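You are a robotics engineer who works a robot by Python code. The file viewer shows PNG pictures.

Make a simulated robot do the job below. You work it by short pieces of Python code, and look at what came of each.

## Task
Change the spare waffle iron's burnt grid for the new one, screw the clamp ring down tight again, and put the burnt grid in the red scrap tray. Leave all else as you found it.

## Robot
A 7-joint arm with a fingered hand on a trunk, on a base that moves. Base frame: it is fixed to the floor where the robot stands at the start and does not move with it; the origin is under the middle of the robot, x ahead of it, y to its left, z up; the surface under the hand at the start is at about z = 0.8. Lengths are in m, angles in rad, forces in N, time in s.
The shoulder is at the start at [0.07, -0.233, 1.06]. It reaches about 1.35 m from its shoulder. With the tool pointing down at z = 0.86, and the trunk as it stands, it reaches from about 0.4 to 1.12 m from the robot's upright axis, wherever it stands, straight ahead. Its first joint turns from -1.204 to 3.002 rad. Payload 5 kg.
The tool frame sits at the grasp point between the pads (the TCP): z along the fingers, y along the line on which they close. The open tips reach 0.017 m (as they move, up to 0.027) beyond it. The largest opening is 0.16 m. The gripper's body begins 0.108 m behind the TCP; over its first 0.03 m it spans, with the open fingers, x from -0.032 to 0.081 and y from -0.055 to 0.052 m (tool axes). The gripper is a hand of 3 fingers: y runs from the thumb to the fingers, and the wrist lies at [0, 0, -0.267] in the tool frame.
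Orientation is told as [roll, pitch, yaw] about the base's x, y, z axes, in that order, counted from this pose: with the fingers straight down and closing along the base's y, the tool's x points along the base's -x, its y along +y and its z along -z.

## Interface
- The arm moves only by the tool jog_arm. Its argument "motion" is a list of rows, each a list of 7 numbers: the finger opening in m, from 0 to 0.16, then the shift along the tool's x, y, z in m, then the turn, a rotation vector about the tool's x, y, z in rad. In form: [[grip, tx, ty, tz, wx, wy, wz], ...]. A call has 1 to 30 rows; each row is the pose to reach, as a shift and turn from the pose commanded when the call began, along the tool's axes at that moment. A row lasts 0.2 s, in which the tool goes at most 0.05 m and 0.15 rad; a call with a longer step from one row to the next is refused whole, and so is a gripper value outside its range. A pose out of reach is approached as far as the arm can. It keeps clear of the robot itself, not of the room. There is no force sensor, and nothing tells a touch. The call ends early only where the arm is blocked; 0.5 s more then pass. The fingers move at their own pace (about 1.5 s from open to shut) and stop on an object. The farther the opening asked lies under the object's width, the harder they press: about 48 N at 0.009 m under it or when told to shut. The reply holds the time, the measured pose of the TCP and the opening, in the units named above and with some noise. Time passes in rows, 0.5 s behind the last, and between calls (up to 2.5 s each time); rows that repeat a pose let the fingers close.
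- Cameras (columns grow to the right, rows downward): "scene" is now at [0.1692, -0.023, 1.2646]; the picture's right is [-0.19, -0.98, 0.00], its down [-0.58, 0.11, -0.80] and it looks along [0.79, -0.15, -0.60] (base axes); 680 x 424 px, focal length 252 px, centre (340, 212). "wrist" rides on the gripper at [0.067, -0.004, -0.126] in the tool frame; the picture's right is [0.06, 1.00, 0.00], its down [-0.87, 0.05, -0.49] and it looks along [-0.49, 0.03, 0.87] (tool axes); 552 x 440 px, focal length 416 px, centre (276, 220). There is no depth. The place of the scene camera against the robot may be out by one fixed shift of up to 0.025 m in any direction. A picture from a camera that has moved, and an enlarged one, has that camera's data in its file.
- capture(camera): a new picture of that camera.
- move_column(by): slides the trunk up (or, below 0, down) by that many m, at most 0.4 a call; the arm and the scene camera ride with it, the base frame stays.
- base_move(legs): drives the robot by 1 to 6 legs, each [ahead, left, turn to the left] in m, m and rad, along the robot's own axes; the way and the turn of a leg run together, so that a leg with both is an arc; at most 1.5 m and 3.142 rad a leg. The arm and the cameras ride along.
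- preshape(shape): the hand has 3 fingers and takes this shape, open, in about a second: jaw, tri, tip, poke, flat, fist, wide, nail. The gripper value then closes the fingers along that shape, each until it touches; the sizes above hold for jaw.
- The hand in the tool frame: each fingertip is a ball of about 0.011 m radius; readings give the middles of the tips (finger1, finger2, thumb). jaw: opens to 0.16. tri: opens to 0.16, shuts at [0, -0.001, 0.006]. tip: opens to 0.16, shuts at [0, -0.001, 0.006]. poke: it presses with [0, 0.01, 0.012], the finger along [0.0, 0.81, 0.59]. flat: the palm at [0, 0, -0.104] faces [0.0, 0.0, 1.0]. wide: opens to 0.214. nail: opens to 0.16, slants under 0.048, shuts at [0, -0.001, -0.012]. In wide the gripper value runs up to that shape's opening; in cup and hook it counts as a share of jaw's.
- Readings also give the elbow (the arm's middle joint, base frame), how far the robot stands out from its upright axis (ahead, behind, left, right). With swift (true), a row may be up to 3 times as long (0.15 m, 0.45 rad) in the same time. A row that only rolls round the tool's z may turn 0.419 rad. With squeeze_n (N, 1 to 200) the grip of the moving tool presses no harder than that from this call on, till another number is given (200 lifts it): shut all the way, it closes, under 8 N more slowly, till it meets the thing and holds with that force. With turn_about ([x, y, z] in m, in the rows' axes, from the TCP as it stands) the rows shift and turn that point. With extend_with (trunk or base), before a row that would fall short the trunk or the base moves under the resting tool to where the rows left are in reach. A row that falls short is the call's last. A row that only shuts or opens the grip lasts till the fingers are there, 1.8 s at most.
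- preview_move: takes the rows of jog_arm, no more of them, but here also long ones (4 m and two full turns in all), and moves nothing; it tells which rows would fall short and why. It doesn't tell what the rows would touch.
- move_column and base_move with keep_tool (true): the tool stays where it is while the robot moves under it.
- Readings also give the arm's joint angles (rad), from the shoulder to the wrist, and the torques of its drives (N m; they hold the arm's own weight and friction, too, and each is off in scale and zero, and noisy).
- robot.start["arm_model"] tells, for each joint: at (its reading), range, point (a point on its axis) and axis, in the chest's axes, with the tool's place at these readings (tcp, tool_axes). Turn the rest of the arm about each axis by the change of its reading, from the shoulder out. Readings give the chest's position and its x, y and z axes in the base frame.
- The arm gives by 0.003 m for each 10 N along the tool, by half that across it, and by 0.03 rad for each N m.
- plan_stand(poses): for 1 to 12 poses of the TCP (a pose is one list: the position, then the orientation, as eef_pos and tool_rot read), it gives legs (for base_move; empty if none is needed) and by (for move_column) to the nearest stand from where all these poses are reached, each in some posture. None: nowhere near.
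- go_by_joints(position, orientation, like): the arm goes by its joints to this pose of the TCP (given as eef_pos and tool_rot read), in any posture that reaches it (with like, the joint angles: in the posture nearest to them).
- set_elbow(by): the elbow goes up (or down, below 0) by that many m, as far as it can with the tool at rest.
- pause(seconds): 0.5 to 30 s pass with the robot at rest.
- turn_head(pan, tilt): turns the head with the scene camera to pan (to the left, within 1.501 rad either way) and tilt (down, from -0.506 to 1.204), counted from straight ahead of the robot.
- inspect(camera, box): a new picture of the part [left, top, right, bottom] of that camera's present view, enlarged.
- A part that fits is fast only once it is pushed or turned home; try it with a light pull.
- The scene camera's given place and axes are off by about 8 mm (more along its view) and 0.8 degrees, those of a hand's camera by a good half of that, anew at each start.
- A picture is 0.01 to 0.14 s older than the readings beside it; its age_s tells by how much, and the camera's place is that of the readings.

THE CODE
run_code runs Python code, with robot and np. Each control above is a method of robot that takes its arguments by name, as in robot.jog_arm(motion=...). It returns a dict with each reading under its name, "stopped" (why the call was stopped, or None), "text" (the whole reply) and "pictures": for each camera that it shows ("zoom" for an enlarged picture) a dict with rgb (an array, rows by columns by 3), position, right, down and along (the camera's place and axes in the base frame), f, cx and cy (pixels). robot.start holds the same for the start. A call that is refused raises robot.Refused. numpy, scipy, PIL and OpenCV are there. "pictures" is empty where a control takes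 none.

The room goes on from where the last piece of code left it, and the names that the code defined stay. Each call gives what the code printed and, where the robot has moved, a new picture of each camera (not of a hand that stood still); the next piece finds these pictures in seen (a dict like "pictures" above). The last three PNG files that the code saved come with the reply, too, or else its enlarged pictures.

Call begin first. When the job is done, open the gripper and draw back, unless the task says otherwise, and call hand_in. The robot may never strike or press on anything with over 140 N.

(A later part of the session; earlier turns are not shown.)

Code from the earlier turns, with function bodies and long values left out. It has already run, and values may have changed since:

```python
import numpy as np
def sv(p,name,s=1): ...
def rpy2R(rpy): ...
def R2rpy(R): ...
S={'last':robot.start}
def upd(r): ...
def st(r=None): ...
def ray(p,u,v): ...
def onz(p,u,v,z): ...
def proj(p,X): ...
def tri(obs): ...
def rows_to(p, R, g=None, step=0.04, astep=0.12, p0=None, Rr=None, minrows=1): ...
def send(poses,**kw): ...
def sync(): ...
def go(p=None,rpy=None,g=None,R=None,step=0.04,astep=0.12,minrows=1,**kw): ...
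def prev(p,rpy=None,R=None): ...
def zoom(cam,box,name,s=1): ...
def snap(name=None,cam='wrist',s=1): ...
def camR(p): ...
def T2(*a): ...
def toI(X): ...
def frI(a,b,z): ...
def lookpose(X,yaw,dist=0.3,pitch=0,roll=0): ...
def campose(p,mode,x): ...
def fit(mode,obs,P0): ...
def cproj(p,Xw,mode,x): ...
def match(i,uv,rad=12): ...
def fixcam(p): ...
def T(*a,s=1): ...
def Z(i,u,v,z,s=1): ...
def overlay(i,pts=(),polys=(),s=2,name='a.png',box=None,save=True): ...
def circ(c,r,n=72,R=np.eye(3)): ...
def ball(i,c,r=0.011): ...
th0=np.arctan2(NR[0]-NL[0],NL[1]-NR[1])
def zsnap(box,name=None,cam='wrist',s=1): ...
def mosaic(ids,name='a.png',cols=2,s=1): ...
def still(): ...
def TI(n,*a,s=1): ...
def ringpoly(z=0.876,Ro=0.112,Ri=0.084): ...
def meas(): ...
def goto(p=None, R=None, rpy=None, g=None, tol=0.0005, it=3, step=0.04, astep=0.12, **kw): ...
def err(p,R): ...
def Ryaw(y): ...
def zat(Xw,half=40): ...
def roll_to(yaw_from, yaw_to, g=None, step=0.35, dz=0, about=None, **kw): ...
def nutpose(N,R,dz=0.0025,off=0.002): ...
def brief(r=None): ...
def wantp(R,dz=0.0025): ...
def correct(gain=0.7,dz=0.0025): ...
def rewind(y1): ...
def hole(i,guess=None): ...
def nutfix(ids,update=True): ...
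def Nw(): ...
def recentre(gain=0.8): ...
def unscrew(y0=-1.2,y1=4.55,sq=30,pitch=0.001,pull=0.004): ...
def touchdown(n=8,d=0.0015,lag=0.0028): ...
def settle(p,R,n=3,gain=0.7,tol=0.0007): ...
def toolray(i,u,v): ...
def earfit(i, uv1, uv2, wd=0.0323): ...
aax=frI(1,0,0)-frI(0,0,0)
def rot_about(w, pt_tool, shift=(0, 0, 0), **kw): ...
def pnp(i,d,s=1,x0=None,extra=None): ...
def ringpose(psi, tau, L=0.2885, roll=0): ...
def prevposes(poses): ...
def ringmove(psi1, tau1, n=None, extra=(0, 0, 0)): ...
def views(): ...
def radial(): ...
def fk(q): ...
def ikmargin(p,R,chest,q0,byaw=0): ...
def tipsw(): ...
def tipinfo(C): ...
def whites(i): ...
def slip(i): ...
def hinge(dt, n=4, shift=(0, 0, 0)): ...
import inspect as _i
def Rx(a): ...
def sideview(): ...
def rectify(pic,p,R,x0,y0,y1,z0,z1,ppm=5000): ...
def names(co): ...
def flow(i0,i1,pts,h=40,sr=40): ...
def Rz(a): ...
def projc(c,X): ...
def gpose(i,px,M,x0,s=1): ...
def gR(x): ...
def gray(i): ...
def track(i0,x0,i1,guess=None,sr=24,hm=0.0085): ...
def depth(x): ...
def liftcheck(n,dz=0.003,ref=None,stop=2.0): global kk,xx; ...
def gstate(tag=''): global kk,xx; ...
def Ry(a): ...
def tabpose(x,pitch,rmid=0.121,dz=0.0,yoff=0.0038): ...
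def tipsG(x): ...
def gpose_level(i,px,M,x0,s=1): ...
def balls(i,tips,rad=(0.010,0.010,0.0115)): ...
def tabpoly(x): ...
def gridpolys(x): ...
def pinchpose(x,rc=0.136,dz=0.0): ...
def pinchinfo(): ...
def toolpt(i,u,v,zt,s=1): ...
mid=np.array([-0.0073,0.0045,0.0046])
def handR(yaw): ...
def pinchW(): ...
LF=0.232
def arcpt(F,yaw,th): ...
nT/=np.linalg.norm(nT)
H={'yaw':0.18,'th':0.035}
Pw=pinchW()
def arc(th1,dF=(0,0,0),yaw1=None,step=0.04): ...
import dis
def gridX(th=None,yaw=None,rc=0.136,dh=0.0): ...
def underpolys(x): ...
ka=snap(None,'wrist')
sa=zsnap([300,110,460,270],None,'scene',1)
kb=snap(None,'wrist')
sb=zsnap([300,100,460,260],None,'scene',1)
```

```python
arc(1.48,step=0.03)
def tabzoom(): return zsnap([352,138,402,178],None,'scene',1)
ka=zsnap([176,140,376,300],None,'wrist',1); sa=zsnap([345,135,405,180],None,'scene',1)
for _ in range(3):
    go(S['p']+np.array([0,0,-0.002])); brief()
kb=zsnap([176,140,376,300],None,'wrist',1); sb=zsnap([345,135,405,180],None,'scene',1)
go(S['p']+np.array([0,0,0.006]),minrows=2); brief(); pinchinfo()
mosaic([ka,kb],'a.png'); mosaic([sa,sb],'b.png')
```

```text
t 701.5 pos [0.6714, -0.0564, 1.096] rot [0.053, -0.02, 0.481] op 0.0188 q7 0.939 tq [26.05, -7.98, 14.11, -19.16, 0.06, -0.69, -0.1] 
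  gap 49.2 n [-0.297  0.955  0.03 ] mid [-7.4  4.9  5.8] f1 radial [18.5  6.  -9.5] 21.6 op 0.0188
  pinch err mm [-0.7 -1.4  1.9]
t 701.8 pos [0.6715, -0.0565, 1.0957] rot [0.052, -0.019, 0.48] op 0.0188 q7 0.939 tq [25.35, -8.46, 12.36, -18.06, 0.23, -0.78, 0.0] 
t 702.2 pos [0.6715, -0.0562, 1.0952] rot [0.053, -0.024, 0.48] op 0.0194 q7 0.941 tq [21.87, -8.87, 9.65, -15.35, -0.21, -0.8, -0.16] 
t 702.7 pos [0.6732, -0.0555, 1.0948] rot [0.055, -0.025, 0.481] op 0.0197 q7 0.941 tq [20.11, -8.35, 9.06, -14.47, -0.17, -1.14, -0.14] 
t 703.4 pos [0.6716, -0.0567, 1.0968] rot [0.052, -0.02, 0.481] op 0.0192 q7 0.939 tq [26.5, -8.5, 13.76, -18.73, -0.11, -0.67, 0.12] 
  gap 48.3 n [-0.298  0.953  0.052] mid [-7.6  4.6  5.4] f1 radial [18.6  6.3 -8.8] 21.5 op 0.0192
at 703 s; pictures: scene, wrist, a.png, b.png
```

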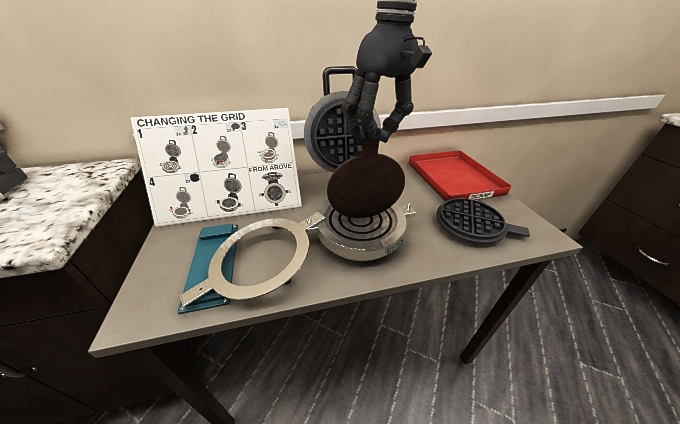

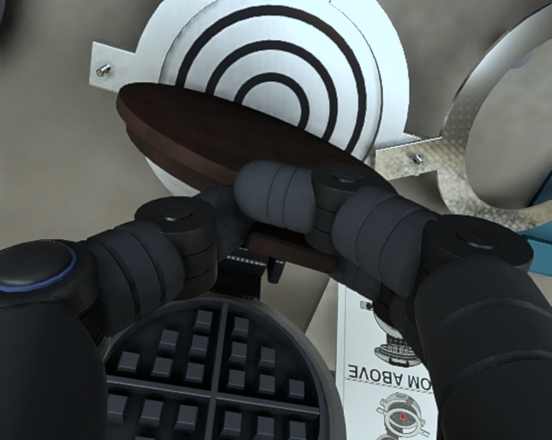

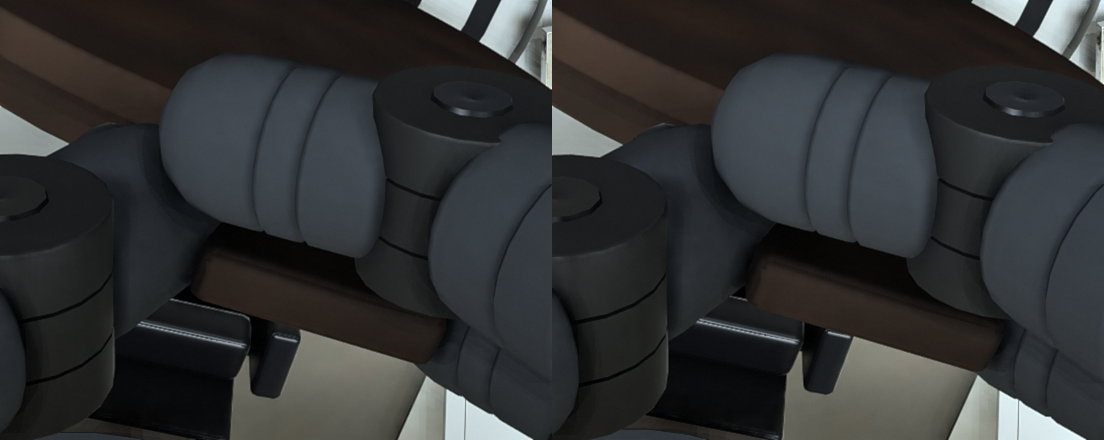

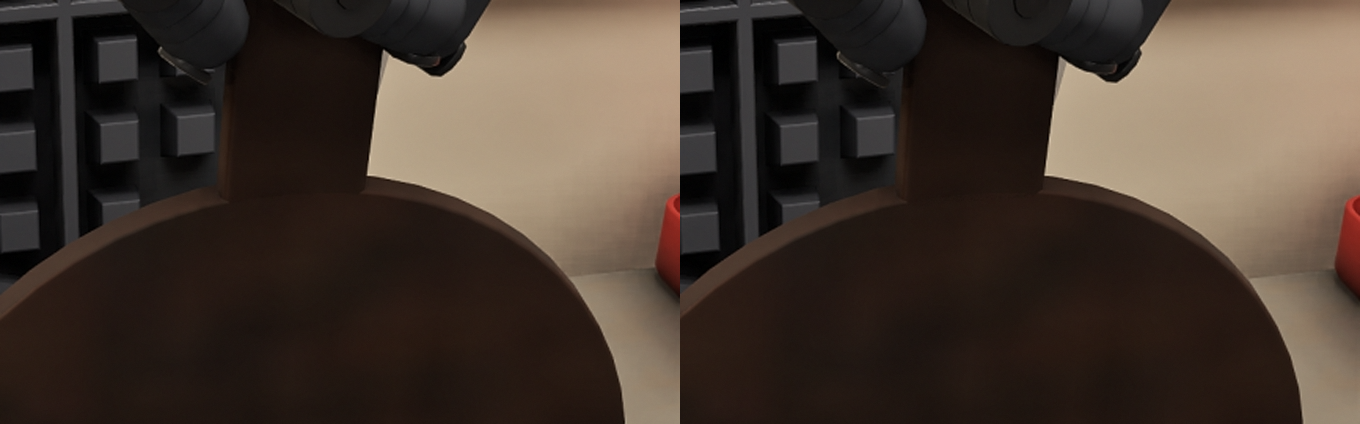

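```python
q_=np.array(S['last']['joint angles']); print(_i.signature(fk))
o_=fk(q_); print([np.shape(t) for t in o_] if isinstance(o_,tuple) else np.shape(o_))
def jac(q):
    f=lambda q:(fk(q)[0] if isinstance(fk(q),tuple) else fk(q))
    return np.array([(f(q+1e-4*np.eye(7)[j_])-f(q))/1e-4 for j_ in range(7)])
J=jac(q_); print(np.round(J,3))
kc=zsnap([176,140,376,300],None,'wrist',1)
print(flow(ka,kb,[(230,280),(410,340)],h=35,sr=20),flow(ka,kc,[(230,280),(410,340)],h=35,sr=20))
for _ in range(3):
    go(S['p']+np.array([0,0,0.002])); brief()
kd=zsnap([176,140,376,300],None,'wrist',1); print(flow(ka,kd,[(230,280),(410,340)],h=35,sr=20))
upd(robot.pause(seconds=1.5)); brief()
ke=zsnap([176,140,376,300],None,'wrist',1); print(flow(ka,ke,[(230,280),(410,340)],h=35,sr=20))
mosaic([kc,ke],'a.png'); zsnap([310,125,430,245],'b.png','scene',1)
```

```text
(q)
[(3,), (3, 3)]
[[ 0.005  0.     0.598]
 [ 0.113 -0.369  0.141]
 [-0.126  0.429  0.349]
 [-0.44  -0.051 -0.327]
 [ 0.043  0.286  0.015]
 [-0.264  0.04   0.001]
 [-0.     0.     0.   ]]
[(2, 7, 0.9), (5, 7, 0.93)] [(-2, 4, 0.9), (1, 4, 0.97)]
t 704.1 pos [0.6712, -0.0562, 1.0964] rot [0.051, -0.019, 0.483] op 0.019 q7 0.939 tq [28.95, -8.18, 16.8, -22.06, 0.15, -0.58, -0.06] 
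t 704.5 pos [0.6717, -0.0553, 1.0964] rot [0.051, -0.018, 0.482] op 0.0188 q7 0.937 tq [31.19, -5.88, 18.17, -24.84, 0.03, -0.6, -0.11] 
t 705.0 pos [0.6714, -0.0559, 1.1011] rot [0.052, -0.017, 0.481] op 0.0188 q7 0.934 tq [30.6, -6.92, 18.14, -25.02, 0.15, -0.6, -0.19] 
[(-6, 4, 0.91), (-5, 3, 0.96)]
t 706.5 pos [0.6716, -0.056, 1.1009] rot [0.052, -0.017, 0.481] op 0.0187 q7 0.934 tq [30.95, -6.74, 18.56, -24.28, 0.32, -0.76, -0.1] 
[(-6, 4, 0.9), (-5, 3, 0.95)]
at 707 s; pictures: scene, wrist, a.png, b.png
```

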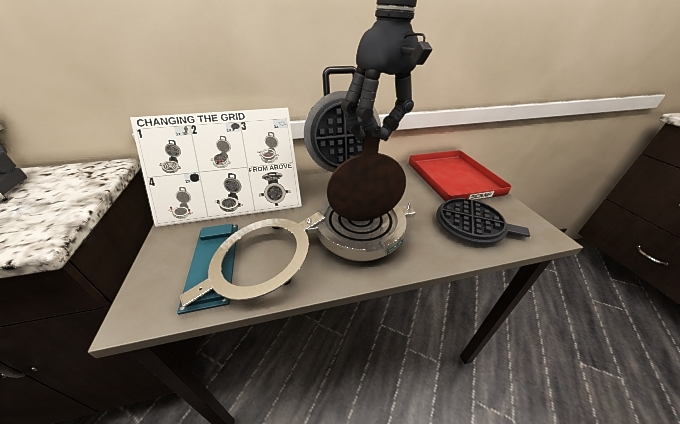

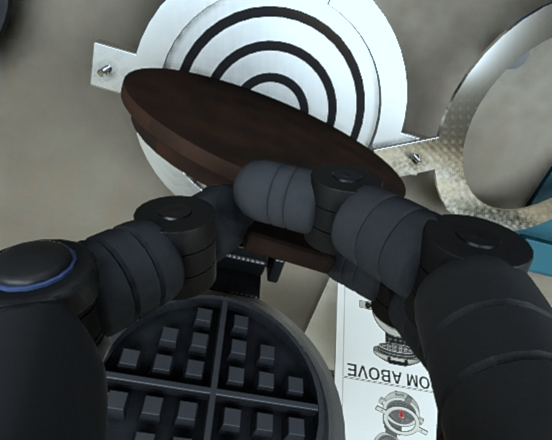

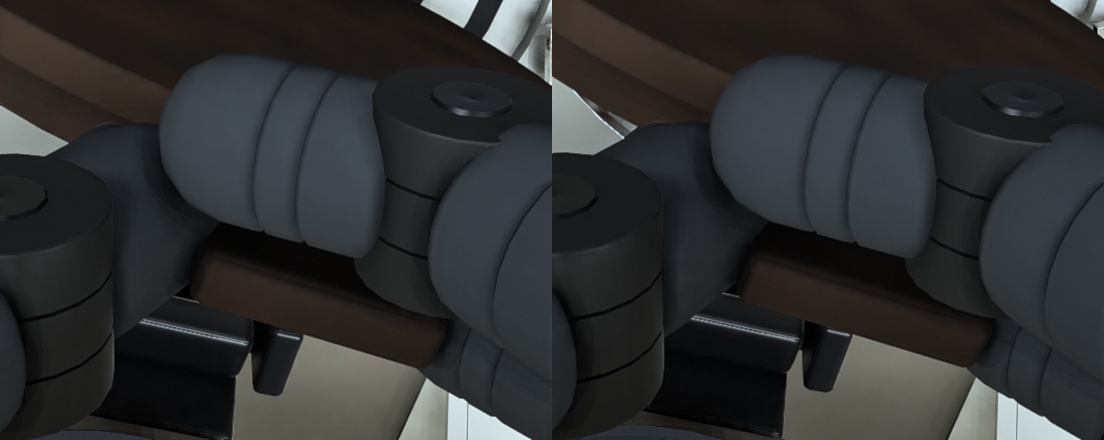

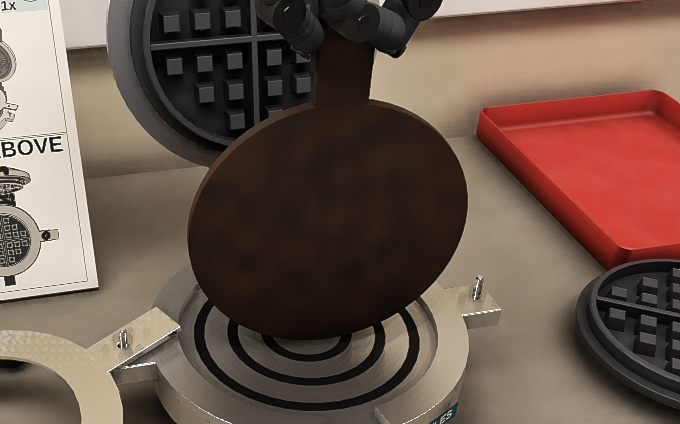

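```python
def handpose(P,yaw): R_=handR(yaw); return P-R_@mid,R_
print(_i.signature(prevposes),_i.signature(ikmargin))
way=[handpose(frI(-0.01,0,1.135),0.18),handpose(frI(0.0,-0.25,1.135),th0),handpose(frI(0.12,-0.443,1.11),th0),handpose(frI(0.26,-0.443,1.07),th0),handpose(frI(0.26,-0.443,1.035),th0),handpose(frI(0.13,-0.443,0.99),th0),handpose(frI(0.13,-0.443,0.815),th0)]
print(prevposes([(p_,R_,0.0) for p_,R_ in way]))
```

```text
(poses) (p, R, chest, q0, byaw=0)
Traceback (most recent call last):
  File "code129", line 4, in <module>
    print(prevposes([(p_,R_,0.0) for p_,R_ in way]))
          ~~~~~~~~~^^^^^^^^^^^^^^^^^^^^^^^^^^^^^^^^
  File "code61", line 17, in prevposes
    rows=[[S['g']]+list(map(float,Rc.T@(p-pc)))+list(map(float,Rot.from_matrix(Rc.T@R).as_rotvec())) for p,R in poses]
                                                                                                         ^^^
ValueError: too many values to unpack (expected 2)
at 707 s; pictures: none, as the robot has not moved
```

```python
print(prevposes(way))
```

```text
would fall short: row 4, 5 (row 4: joint 3, 5 at its end (1 is at the shoulder); short by 0.122 m and 0.017 rad; another posture of the arm reaches the last pose; with extend_with the robot looks for a place from which the rows are in reach)
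fingertips at the last pose, as now bent (base frame): [[0.91, -0.456, 0.823], [0.918, -0.412, 0.815], [0.93, -0.46, 0.814]]
{'stopped': None, 'text': 'would fall short: row 4, 5 (row 4: joint 3, 5 at its end (1 is at the shoulder); short by 0.122 m and 0.017 rad; another posture of the arm reaches the last pose; with extend_with the robot looks for a place from which the rows are in reach)\nfingertips at the last pose, as now bent (base frame): [[0.91, -0.456, 0.823], [0.918, -0.412, 0.815], [0.93, -0.46, 0.814]]', 'would fall short': 'row 4, 5 (row 4: joint 3, 5 at its end (1 is at the shoulder); short by 0.122 m and 0.017 rad; another posture of the arm reaches the last pose; with extend_with the robot looks for a place from which the rows are in reach)', 'fingertips at the last pose, as now bent (base frame)': [[0.91, -0.456, 0.823], [0.918, -0.412, 0.815], [0.93, -0.46, 0.814]], 'pictures': {}}
at 707 s; pictures: scene, wrist
```

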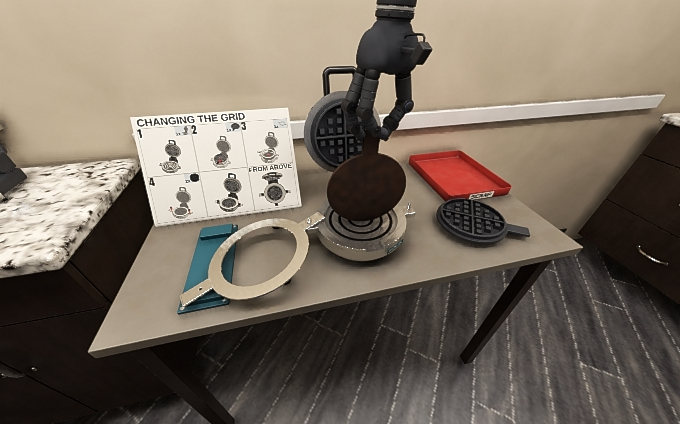

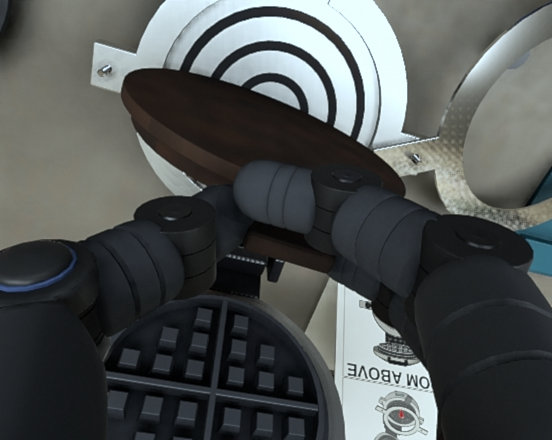

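```python
ps=[list(map(float,p_))+list(map(float,R2rpy(R_))) for p_,R_ in way]
r=robot.plan_stand(poses=ps); print(r['text'])
for a_ in [0.15,0.18,0.21]:
    w_=[way[0],way[1],handpose(frI(0.08,-0.443,1.11),th0),handpose(frI(a_,-0.443,1.09),th0),handpose(frI(a_,-0.443,1.033),th0)]
    print(a_); prevposes(w_)
ch=np.array(S['last']['chest position'])
for dz in [0,0.1,0.2,0.3]:
    for a_ in [0.18,0.26]:
        p_,R_=handpose(frI(a_,-0.443,1.07),th0)
        print(dz,a_,ikmargin(p_,R_,ch+np.array([0,0,dz]),q_))
```

```text
legs: [[0.15, -0.075, 0.0]]
by: 0.0
0.15
every row is in reach
fingertips at the last pose, as now bent (base frame): [[0.929, -0.452, 1.041], [0.937, -0.407, 1.033], [0.949, -0.456, 1.032]]
0.18
would fall short: row 4 (row 4: joint 3, 5 at its end (1 is at the shoulder); short by 0.033 m and 0.017 rad; another posture of the arm reaches the last pose; with extend_with the robot looks for a place from which the rows are in reach)
fingertips at the last pose, as now bent (base frame): [[0.958, -0.445, 1.041], [0.966, -0.4, 1.033], [0.978, -0.448, 1.032]]
0.21
would fall short: row 4, 5 (row 4: joint 3, 5 at its end (1 is at the shoulder); short by 0.067 m and 0.017 rad; another posture of the arm reaches the last pose; with extend_with the robot looks for a place from which the rows are in reach)
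fingertips at the last pose, as now bent (base frame): [[0.987, -0.437, 1.041], [0.995, -0.393, 1.033], [1.007, -0.441, 1.032]]
0 0.18 (-1, array([ 2.18,  0.35, -2.57,  0.81, -1.47,  0.96, -0.33]))
0 0.26 (-1, array([ 2.05,  0.24, -2.57,  0.53, -1.47,  1.  , -0.4 ]))
0.1 0.18 (0.06, array([ 2.08,  0.46, -2.38,  0.93, -1.4 ,  0.75, -0.2 ]))
0.1 0.26 (-1, array([ 1.93,  0.23, -2.57,  0.46, -1.47,  1.  , -0.42]))
0.2 0.18 (0.2, array([ 2.  ,  0.51, -2.36,  1.03, -1.26,  0.67, -0.08]))
0.2 0.26 (0.03, array([ 1.8 ,  0.22, -2.51,  0.4 , -1.44,  0.96, -0.42]))
0.3 0.18 (0.2, array([ 1.9 ,  0.53, -2.36,  1.06, -1.13,  0.6 , -0.01]))
0.3 0.26 (0.12, array([ 1.71,  0.29, -2.31,  0.49, -1.35,  0.74, -0.33]))
at 707 s; pictures: scene, wrist
```

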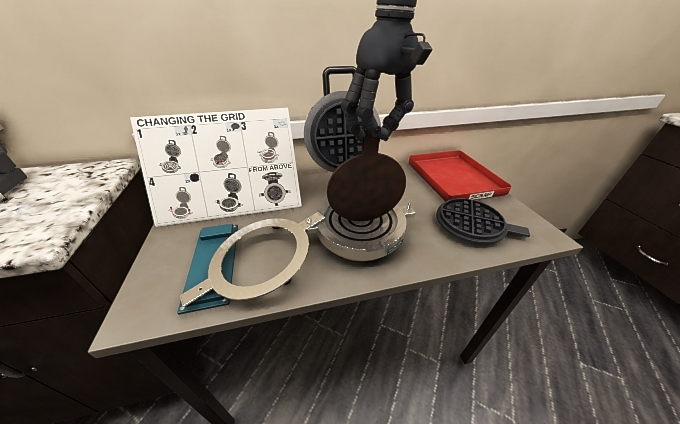

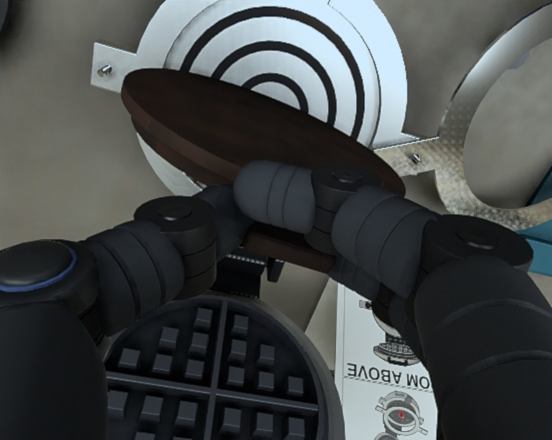

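```python
go(S['p']+np.array([0,0,0.02]),step=0.005); brief()
def slipchk(ref):
    k=zsnap([176,140,376,300],None,'wrist',1); print('  slip px',flow(ref,k,[(230,280),(410,340)],h=35,sr=25)); return k
slipchk(ke)
upd(robot.move_column(by=0.22,keep_tool=True)); st(); print(S['last']['chest position'])
slipchk(ke); pinchinfo(); print(S['p'],S['g'])
```

```text
t 708.0 pos [0.6706, -0.0561, 1.1217] rot [0.052, -0.017, 0.481] op 0.0187 q7 0.913 tq [30.21, -7.07, 17.24, -25.43, 0.19, -0.67, -0.11] 
  slip px [(0, -1, 0.97), (0, 0, 0.97)]
t 711.8 pos [0.6704, -0.0561, 1.1215] rot [0.051, -0.019, 0.483] open 0.0187 stop None 
  q [2.239, 0.435, -2.121, 2.021, -1.04, 0.443, 1.066] tq [35.15, -6.54, 20.73, -18.17, 0.26, -0.58, -0.11] elbow [0.4941, -0.4426, 1.6347]
[0.0071, -0.0038, 1.3266]
  slip px [(1, -1, 0.98), (0, 0, 0.97)]
  gap 48.3 n [-0.298  0.953  0.052] mid [-7.6  4.6  5.4] f1 radial [17.9  6.1 -8.4] 20.7 op 0.0187
[ 0.67110536 -0.05607607  1.12116645] 0.0
at 712 s; pictures: scene, wrist, 1040_zoom.png, 1042_zoom.png
```

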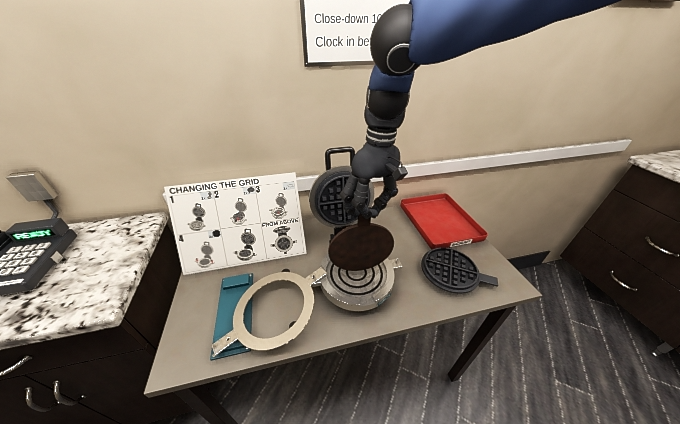

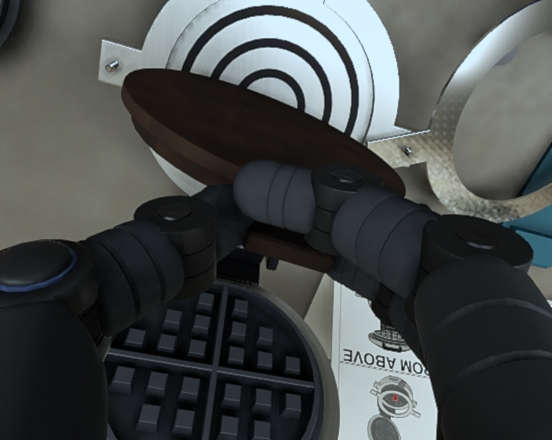

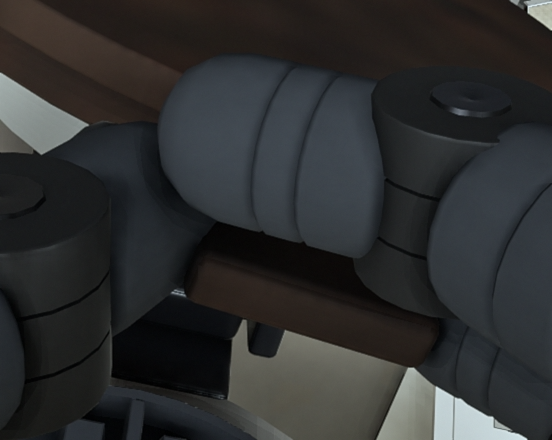

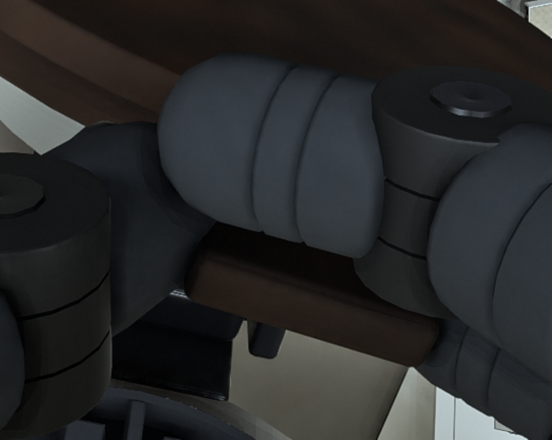

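```python
def glide(P1,yaw1,v=0.07):
    """eased move of the pinch point"""
    P0=S['p']+S['R']@mid; y0=H['yaw']; d=max(np.linalg.norm(P1-P0),abs(yaw1-y0)*0.25)
    n=max(3,int(np.ceil(1.57*d/v/0.2))); poses=[]
    for s_ in np.arange(1,n+1)/n:
        f=0.5-0.5*np.cos(np.pi*s_); R_=handR(y0+(yaw1-y0)*f); poses.append((P0+(P1-P0)*f-R_@mid,R_,S['g']))
    send(poses); H['yaw']=yaw1; brief(); print('  pinch I',np.round(toI(pinchW()),4))
glide(frI(-0.01,0,1.14),0.2,v=0.04)
glide(frI(0.02,-0.36,1.135),th0,v=0.10); slipchk(ke)
glide(frI(0.22,-0.443,1.09),th0,v=0.08); slipchk(ke)
k=snap('a.png','wrist',2); print(k); zsnap([380,150,520,290],'b.png','scene',1)
```

```text
t 713.2 pos [0.6779, -0.0476, 1.1442] rot [0.049, -0.018, 0.501] op 0.0187 q7 1.038 tq [33.87, -6.02, 19.35, -19.28, 0.26, -0.66, 0.02] 
  pinch I [-8.40e-03  1.00e-04  1.14e+00]
t 719.9 pos [0.7927, -0.3905, 1.1386] rot [0.053, -0.017, 0.546] op 0.0177 q7 0.262 tq [34.6, -19.06, 22.24, -16.9, 0.03, -0.57, -0.06] 
  pinch I [ 0.0189 -0.3602  1.1344]
  slip px [(-3, -7, 0.88), (-5, 0, 0.99)]
t 724.6 pos [1.007, -0.4228, 1.0949] rot [0.052, -0.015, 0.547] op 0.0173 q7 -0.094 tq [49.21, -10.98, 12.12, -23.03, -0.07, -0.45, -0.02] 
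  pinch I [ 0.2189 -0.4438  1.0907]
  slip px [(-3, -5, 0.88), (-5, -1, 0.97)]
344
at 725 s; pictures: scene, wrist, a.png, b.png
```

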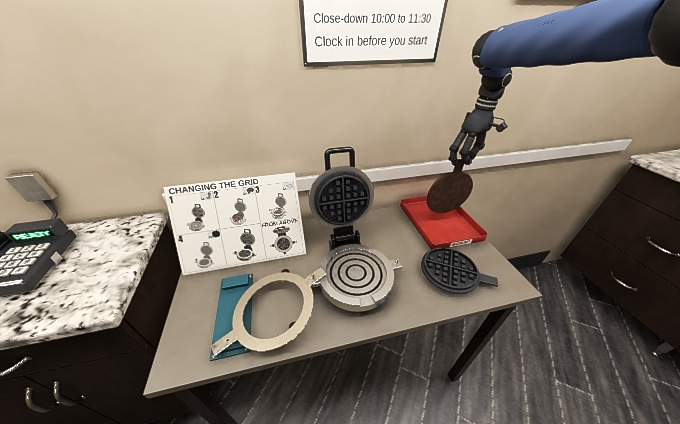

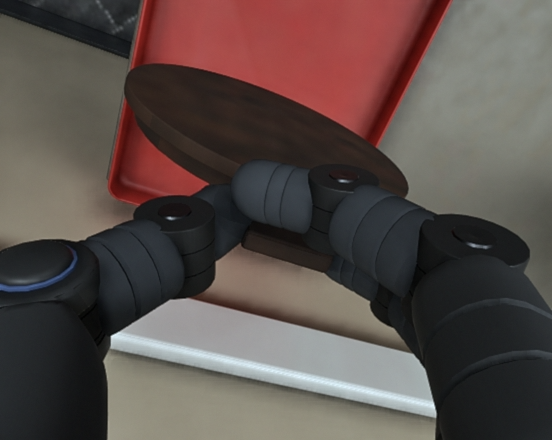

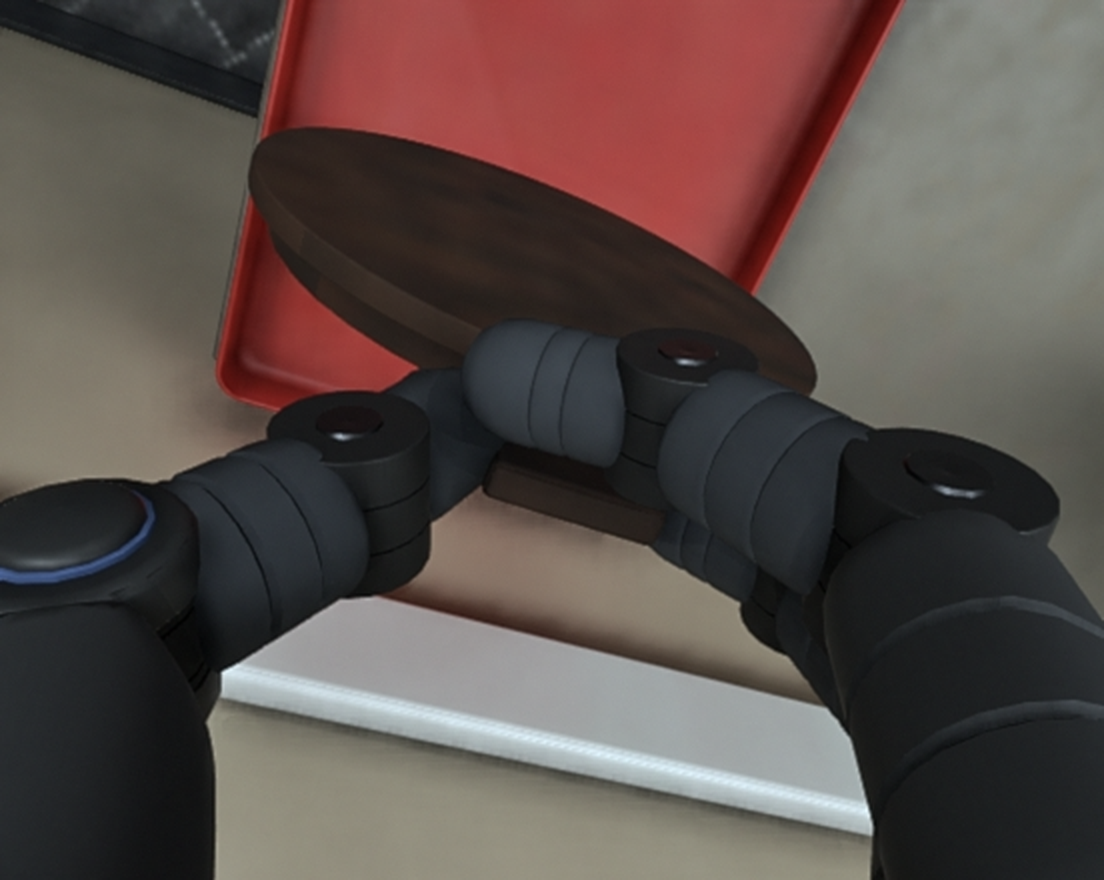

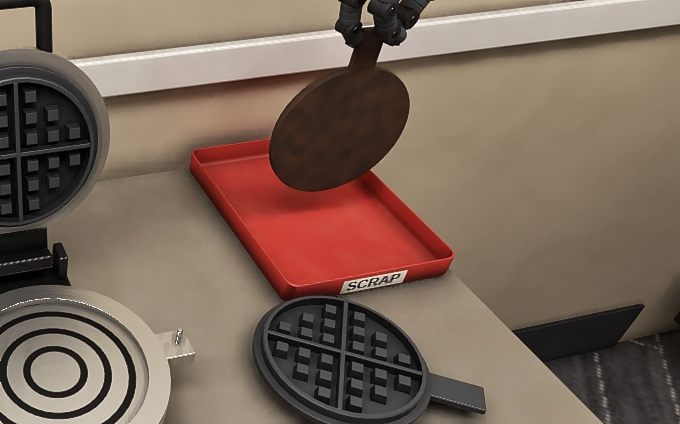

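```python
for px in [(288,0),(218,370),(905,0),(765,290),(240,402),(275,412)]: print(np.round(toI(Z(344,*px,0.83,2)),4))
glide(frI(0.26,-0.441,1.05),th0,v=0.05)
for _ in range(8):
    go(S['p']+np.array([0,0,-0.003])); print(np.round(pinchW()[2],4),np.round(S['p'][2]-S['last']['eef_pos'][2],4),S['last']['joint torques'][:4])
    if S['p'][2]-S['last']['eef_pos'][2]<-0.0035: break
zsnap([380,150,520,290],'b.png','scene',1)
```

```text
[ 0.1879 -0.5632  0.83  ]
[ 0.3655 -0.5617  0.83  ]
[ 0.0967 -0.3199  0.83  ]
[ 0.2323 -0.3157  0.83  ]
[ 0.3801 -0.548   0.83  ]
[ 0.38   -0.5299  0.83  ]
t 727.7 pos [1.0461, -0.4105, 1.0558] rot [0.052, -0.016, 0.549] op 0.0173 q7 -0.178 tq [51.36, -8.44, 7.82, -24.56, -0.02, -0.49, -0.05] 
  pinch I [ 0.2598 -0.4414  1.0516]
1.0473 -0.0003 [52.17, -7.29, 8.8, -23.91]
1.0436 0.0004 [51.18, -9.39, 7.48, -24.93]
1.042 -0.001 [51.12, -9.18, 8.44, -24.43]
1.0392 -0.0012 [51.38, -7.61, 8.27, -24.31]
1.0358 -0.0008 [48.56, -8.42, 8.16, -23.68]
1.0353 -0.0033 [45.28, -7.87, 8.18, -21.08]
1.0349 -0.0059 [40.78, -7.51, 6.81, -17.45]
at 731 s; pictures: scene, wrist, b.png
```

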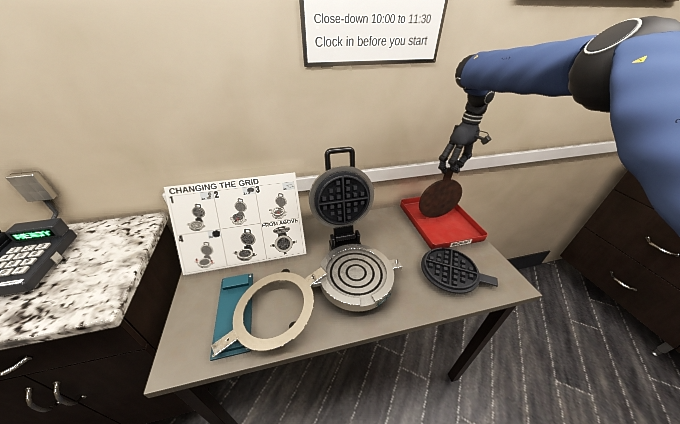

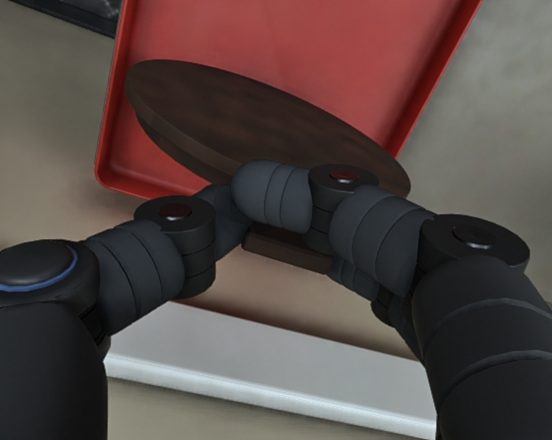

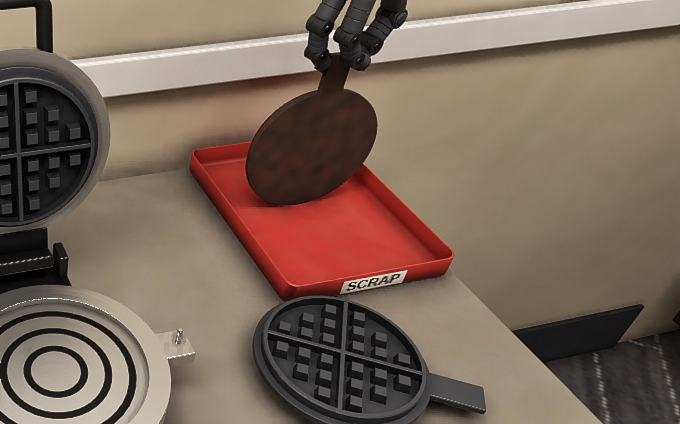

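```python
H['th']=1.62; H['yaw']=th0
H['F']=pinchW()-arcpt(np.zeros(3),th0,1.62); print(toI(H['F']))
H['off']=S['p']-np.array(S['last']['eef_pos']); H['off'][2]=-0.004; print(H['off'])
arc(1.3,step=0.03)
H['off'][2]=-0.002
arc(0.62,step=0.04)
zsnap([380,150,520,290],'b.png','scene',1)
```

```text
[ 0.24295224 -0.44201346  0.80338891]
[ 0.00112212  0.00133237 -0.004     ]
t 733.5 pos [0.9703, -0.4276, 1.0274] rot [0.053, -0.026, 0.547] op 0.0171 q7 -0.031 tq [40.43, -12.13, 14.18, -17.01, 0.23, -0.51, -0.1] 
  gap 49.1 n [-0.312  0.95   0.035] mid [-7.4  4.9  5.6] f1 radial [17.4  6.  -9. ] 20.5 op 0.0171
  pinch err mm [-3.4  1.8 -4.8]
t 737.3 pos [0.8498, -0.4579, 0.9432] rot [0.056, -0.017, 0.547] op 0.0172 q7 0.086 tq [36.1, -13.36, 20.01, -12.1, 0.75, -0.69, -0.09] 
  gap 49.1 n [-0.312  0.95   0.035] mid [-7.4  4.9  5.6] f1 radial [16.8  5.9 -9.3] 20.1 op 0.0172
  pinch err mm [ 0.6  2.8 -2.7]
at 737 s; pictures: scene, wrist, b.png
```

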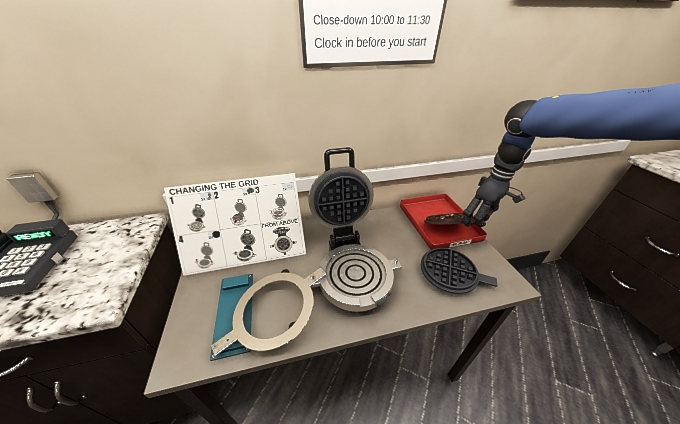

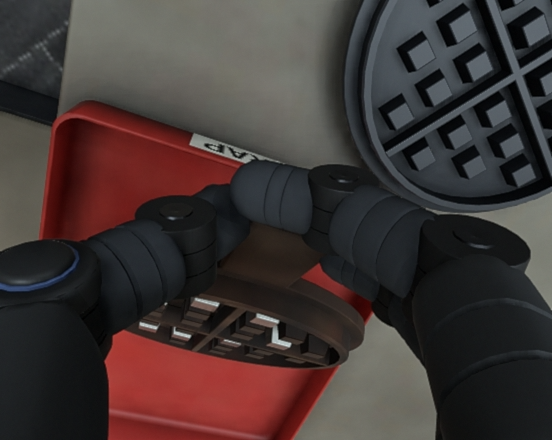

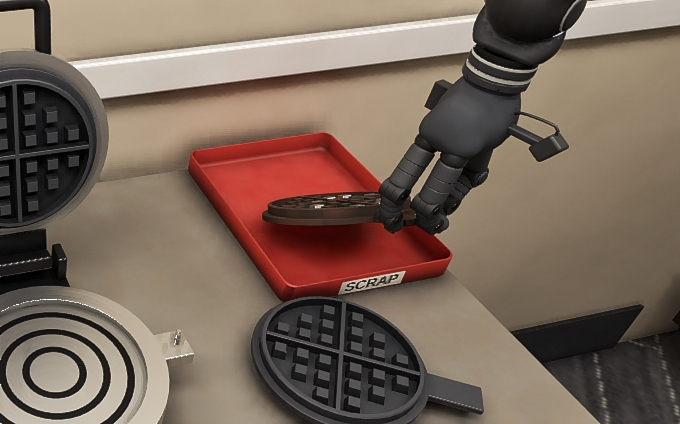

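```python
H['off']=np.array([0.001,-0.001,0.0])
arc(0.36,step=0.04)
arc(0.36,dF=aax*0.112,step=0.035)
k=snap(None,'wrist'); print(k,toI(H['F']),toI(pinchW()))
tr=np.array([frI(a_,b_,0.83) for a_,b_ in [(0.083,-0.563),(0.38,-0.563),(0.38,-0.318),(0.083,-0.318),(0.083,-0.563)]])
overlay(k,polys=[tr]+gridpolys(gridX()),s=2,name='a.png')
zsnap([380,150,520,290],'b.png','scene',1)
```

```text
t 739.9 pos [0.8213, -0.4684, 0.8918] rot [0.056, -0.017, 0.547] op 0.0172 q7 0.087 tq [34.91, -11.34, 21.25, -10.08, 0.55, -0.78, -0.06] 
  gap 49.1 n [-0.312  0.95   0.035] mid [-7.4  4.9  5.6] f1 radial [16.8  5.9 -9.3] 20.1 op 0.0172
  pinch err mm [ 0.5 -0.6 -1.5]
t 743.0 pos [0.9288, -0.4419, 0.8946] rot [0.058, -0.016, 0.548] op 0.0172 q7 0.0 tq [41.25, -8.5, 17.12, -12.43, 0.69, -0.63, -0.01] 
  gap 49.1 n [-0.312  0.95   0.035] mid [-7.4  4.9  5.6] f1 radial [16.8  5.9 -9.3] 20.1 op 0.0172
  pinch err mm [-0.6 -1.4  1.3]
348 [ 0.35495224 -0.44201346  0.80338891] [ 0.13835393 -0.44320103  0.89038594]
at 743 s; pictures: scene, wrist, a.png, b.png
```

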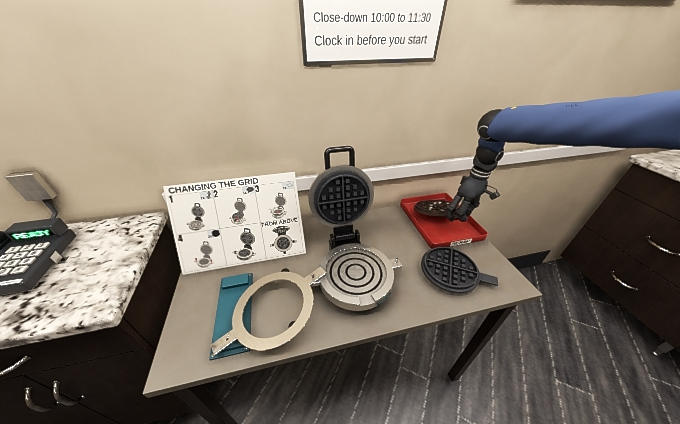

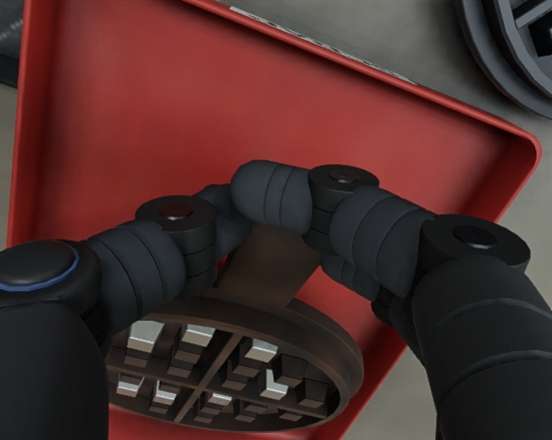

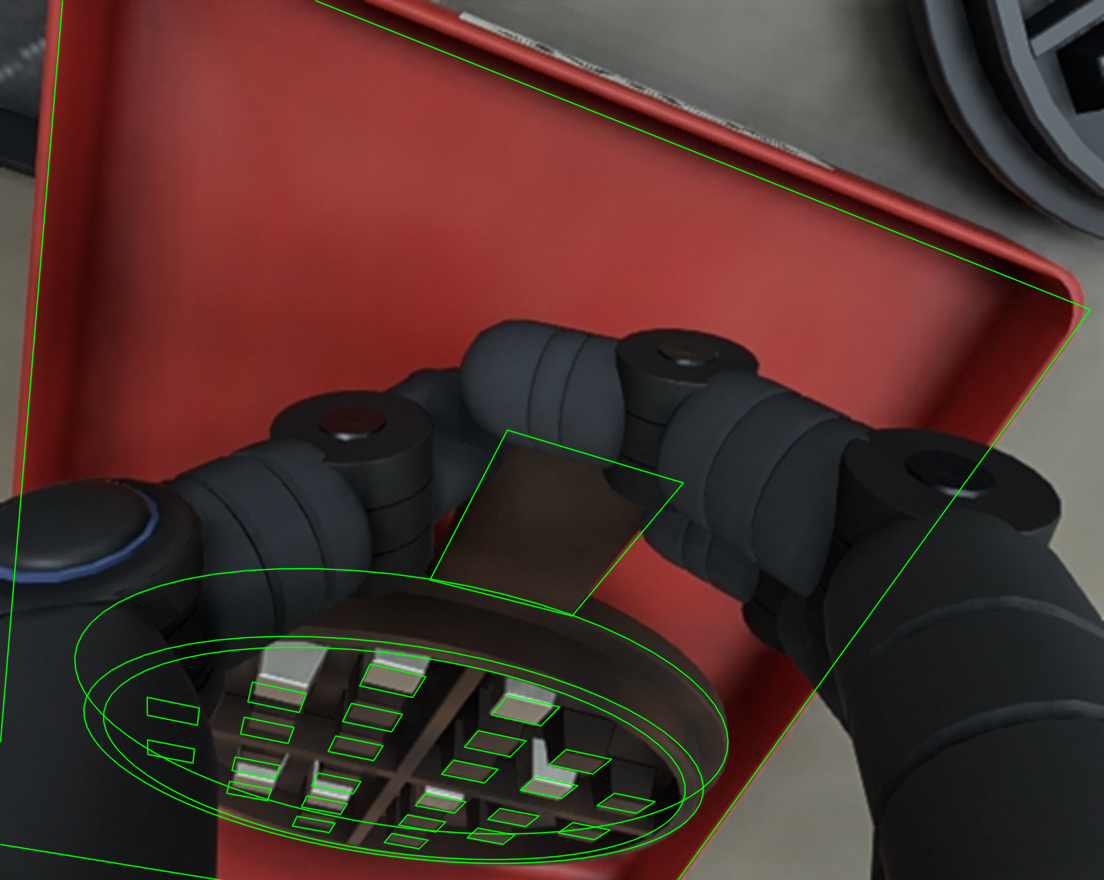

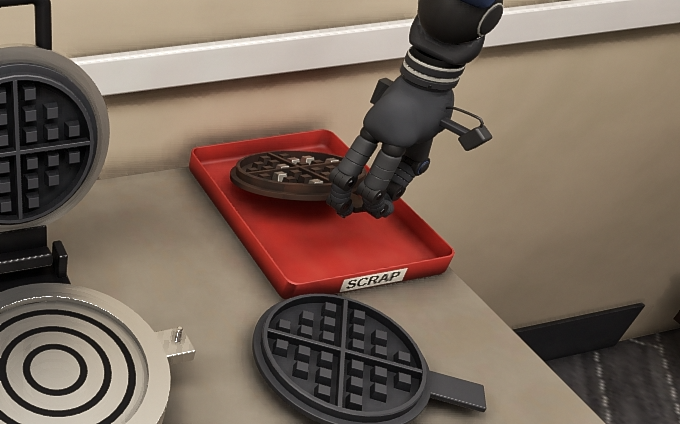

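```python
arc(0.2,dF=aax*0.007,step=0.03)
arc(0.05,step=0.025)
print(tipsw(),[np.round(toI(t),4) for t in tipsw()])
go(S['p']+np.array([0,0,-0.002])); brief()
go(g=0.040,minrows=4,squeeze_n=200); brief()
go(S['p']+np.array([0,0,0.05]),step=0.012); brief()
go(S['p']+np.array([0,0,0.08]),g=0.1); brief()
zsnap([380,150,520,290],'b.png','scene',1)
```

```text
t 744.7 pos [0.9274, -0.4426, 0.8572] rot [0.057, -0.015, 0.55] op 0.0171 q7 0.0 tq [42.56, -9.52, 17.9, -12.43, 0.71, -0.65, -0.02] 
  gap 49.1 n [-0.312  0.95   0.035] mid [-7.4  4.9  5.6] f1 radial [ 17.    5.9 -10.1] 20.6 op 0.0171
  pinch err mm [ 1.7 -1.1 -0.7]
t 746.3 pos [0.9221, -0.443, 0.8234] rot [0.052, -0.016, 0.549] op 0.0171 q7 0.002 tq [41.4, -5.9, 16.6, -11.5, -0.45, -0.53, 0.02] 
  gap 49.1 n [-0.312  0.95   0.035] mid [-7.4  4.9  5.6] f1 radial [ 17.    5.9 -10.1] 20.6 op 0.0171
  pinch err mm [ 1.3 -0.3 -0.1]
[[ 0.91230973 -0.45549828  0.82788037]
 [ 0.92017581 -0.41076775  0.81861676]
 [ 0.93146647 -0.45851837  0.81764766]] [array([ 0.1134, -0.4591,  0.8279]), array([ 0.132 , -0.4176,  0.8186]), array([ 0.1313, -0.4667,  0.8176])]
t 746.7 pos [0.9222, -0.443, 0.8232] rot [0.052, -0.016, 0.549] op 0.0171 q7 0.002 tq [38.43, -7.11, 15.31, -11.16, 0.12, -0.59, -0.06] 
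t 748.8 pos [0.9227, -0.442, 0.8248] rot [0.05, -0.015, 0.548] op 0.0418 q7 0.002 tq [35.44, -6.2, 12.65, -8.95, -0.32, -0.43, -0.03] 
t 750.3 pos [0.922, -0.444, 0.8717] rot [0.054, -0.015, 0.548] op 0.0412 q7 -0.003 tq [39.12, -8.81, 16.21, -11.75, -0.35, -0.53, -0.01] 
t 751.2 pos [0.9219, -0.4417, 0.9493] rot [0.054, -0.017, 0.548] op 0.0976 q7 -0.007 tq [38.28, -9.31, 16.59, -11.14, -0.42, -0.48, -0.22]
at 751 s; pictures: scene, wrist, b.png
```

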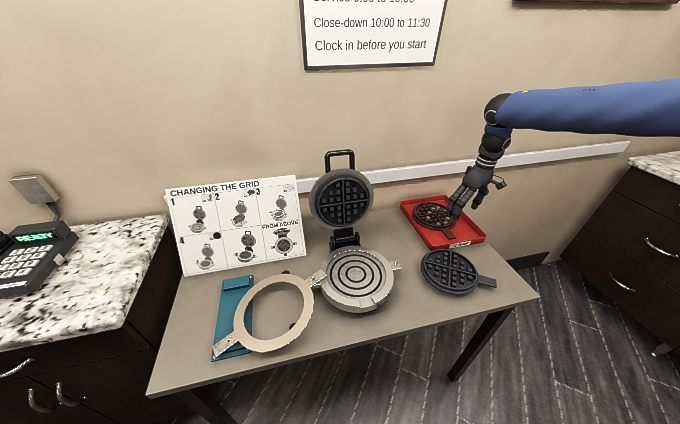

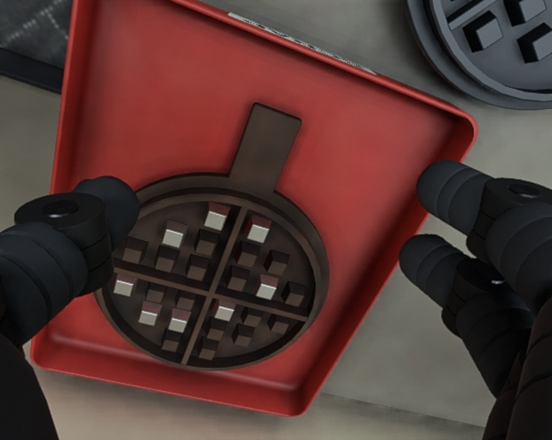

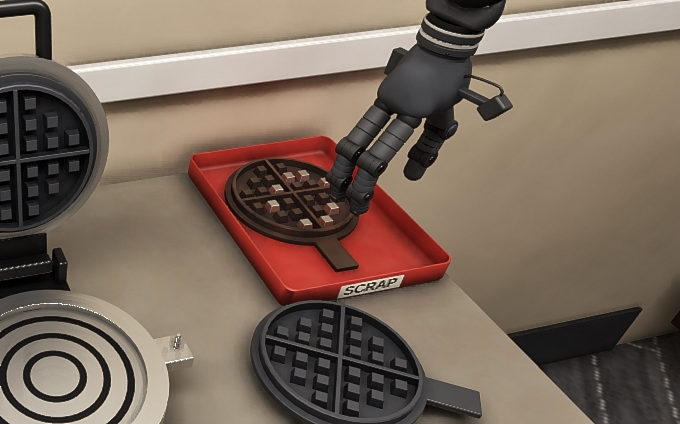

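```python
GN=np.array([0.7445,-0.363,0.835]); yN=1.212
goto(np.array([0.78,-0.40,0.96]),Ryaw(0.8),it=1,g=0.16); brief()
upd(robot.move_column(by=1.107-S['last']['chest position'][2],keep_tool=True)); st(); print(S['last']['chest position'])
tabN=GN+Rz(yN)@np.array([-0.06,0,0])
goto(np.array([*tabN[:2],0.90]),Ryaw(yN),it=2,g=0.16); brief()
ka=snap('a.png','wrist',2)
tabN=GN+Rz(yN)@np.array([-0.06,0,0])
goto(np.array([*tabN[:2],0.90]),Ryaw(yN+1.5),it=2); brief()
kb=snap('b.png','wrist',2); print(ka,kb)
```

```text
t 752.5 pos [0.7786, -0.4013, 0.9608] rot [-0.004, -0.002, 0.796] op 0.1595 q7 0.035 tq [31.58, -12.84, 18.36, -7.9, -0.31, -0.66, 0.06] 
t 756.5 pos [0.7785, -0.4016, 0.9612] rot [0.003, 0.0, 0.794] open 0.1595 stop None 
  q [2.231, 0.815, -2.14, 1.679, -1.468, 0.421, -0.037] tq [30.04, -19.53, 18.45, -13.33, -0.33, -0.61, -0.04] elbow [0.4044, -0.6206, 1.345]
[0.0045, -0.005, 1.109]
t 758.2 pos [0.7225, -0.4193, 0.9016] rot [-0.002, -0.001, 1.214] op 0.1595 q7 -0.354 tq [26.82, -20.72, 18.19, -13.75, -0.31, -0.67, -0.04] 
t 761.9 pos [0.7248, -0.42, 0.9008] rot [0.003, 0.004, 2.711] op 0.1595 q7 -1.845 tq [27.31, -22.35, 17.69, -13.14, -0.4, -0.68, -0.06] 
351 352
at 762 s; pictures: scene, wrist, a.png, b.png
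```

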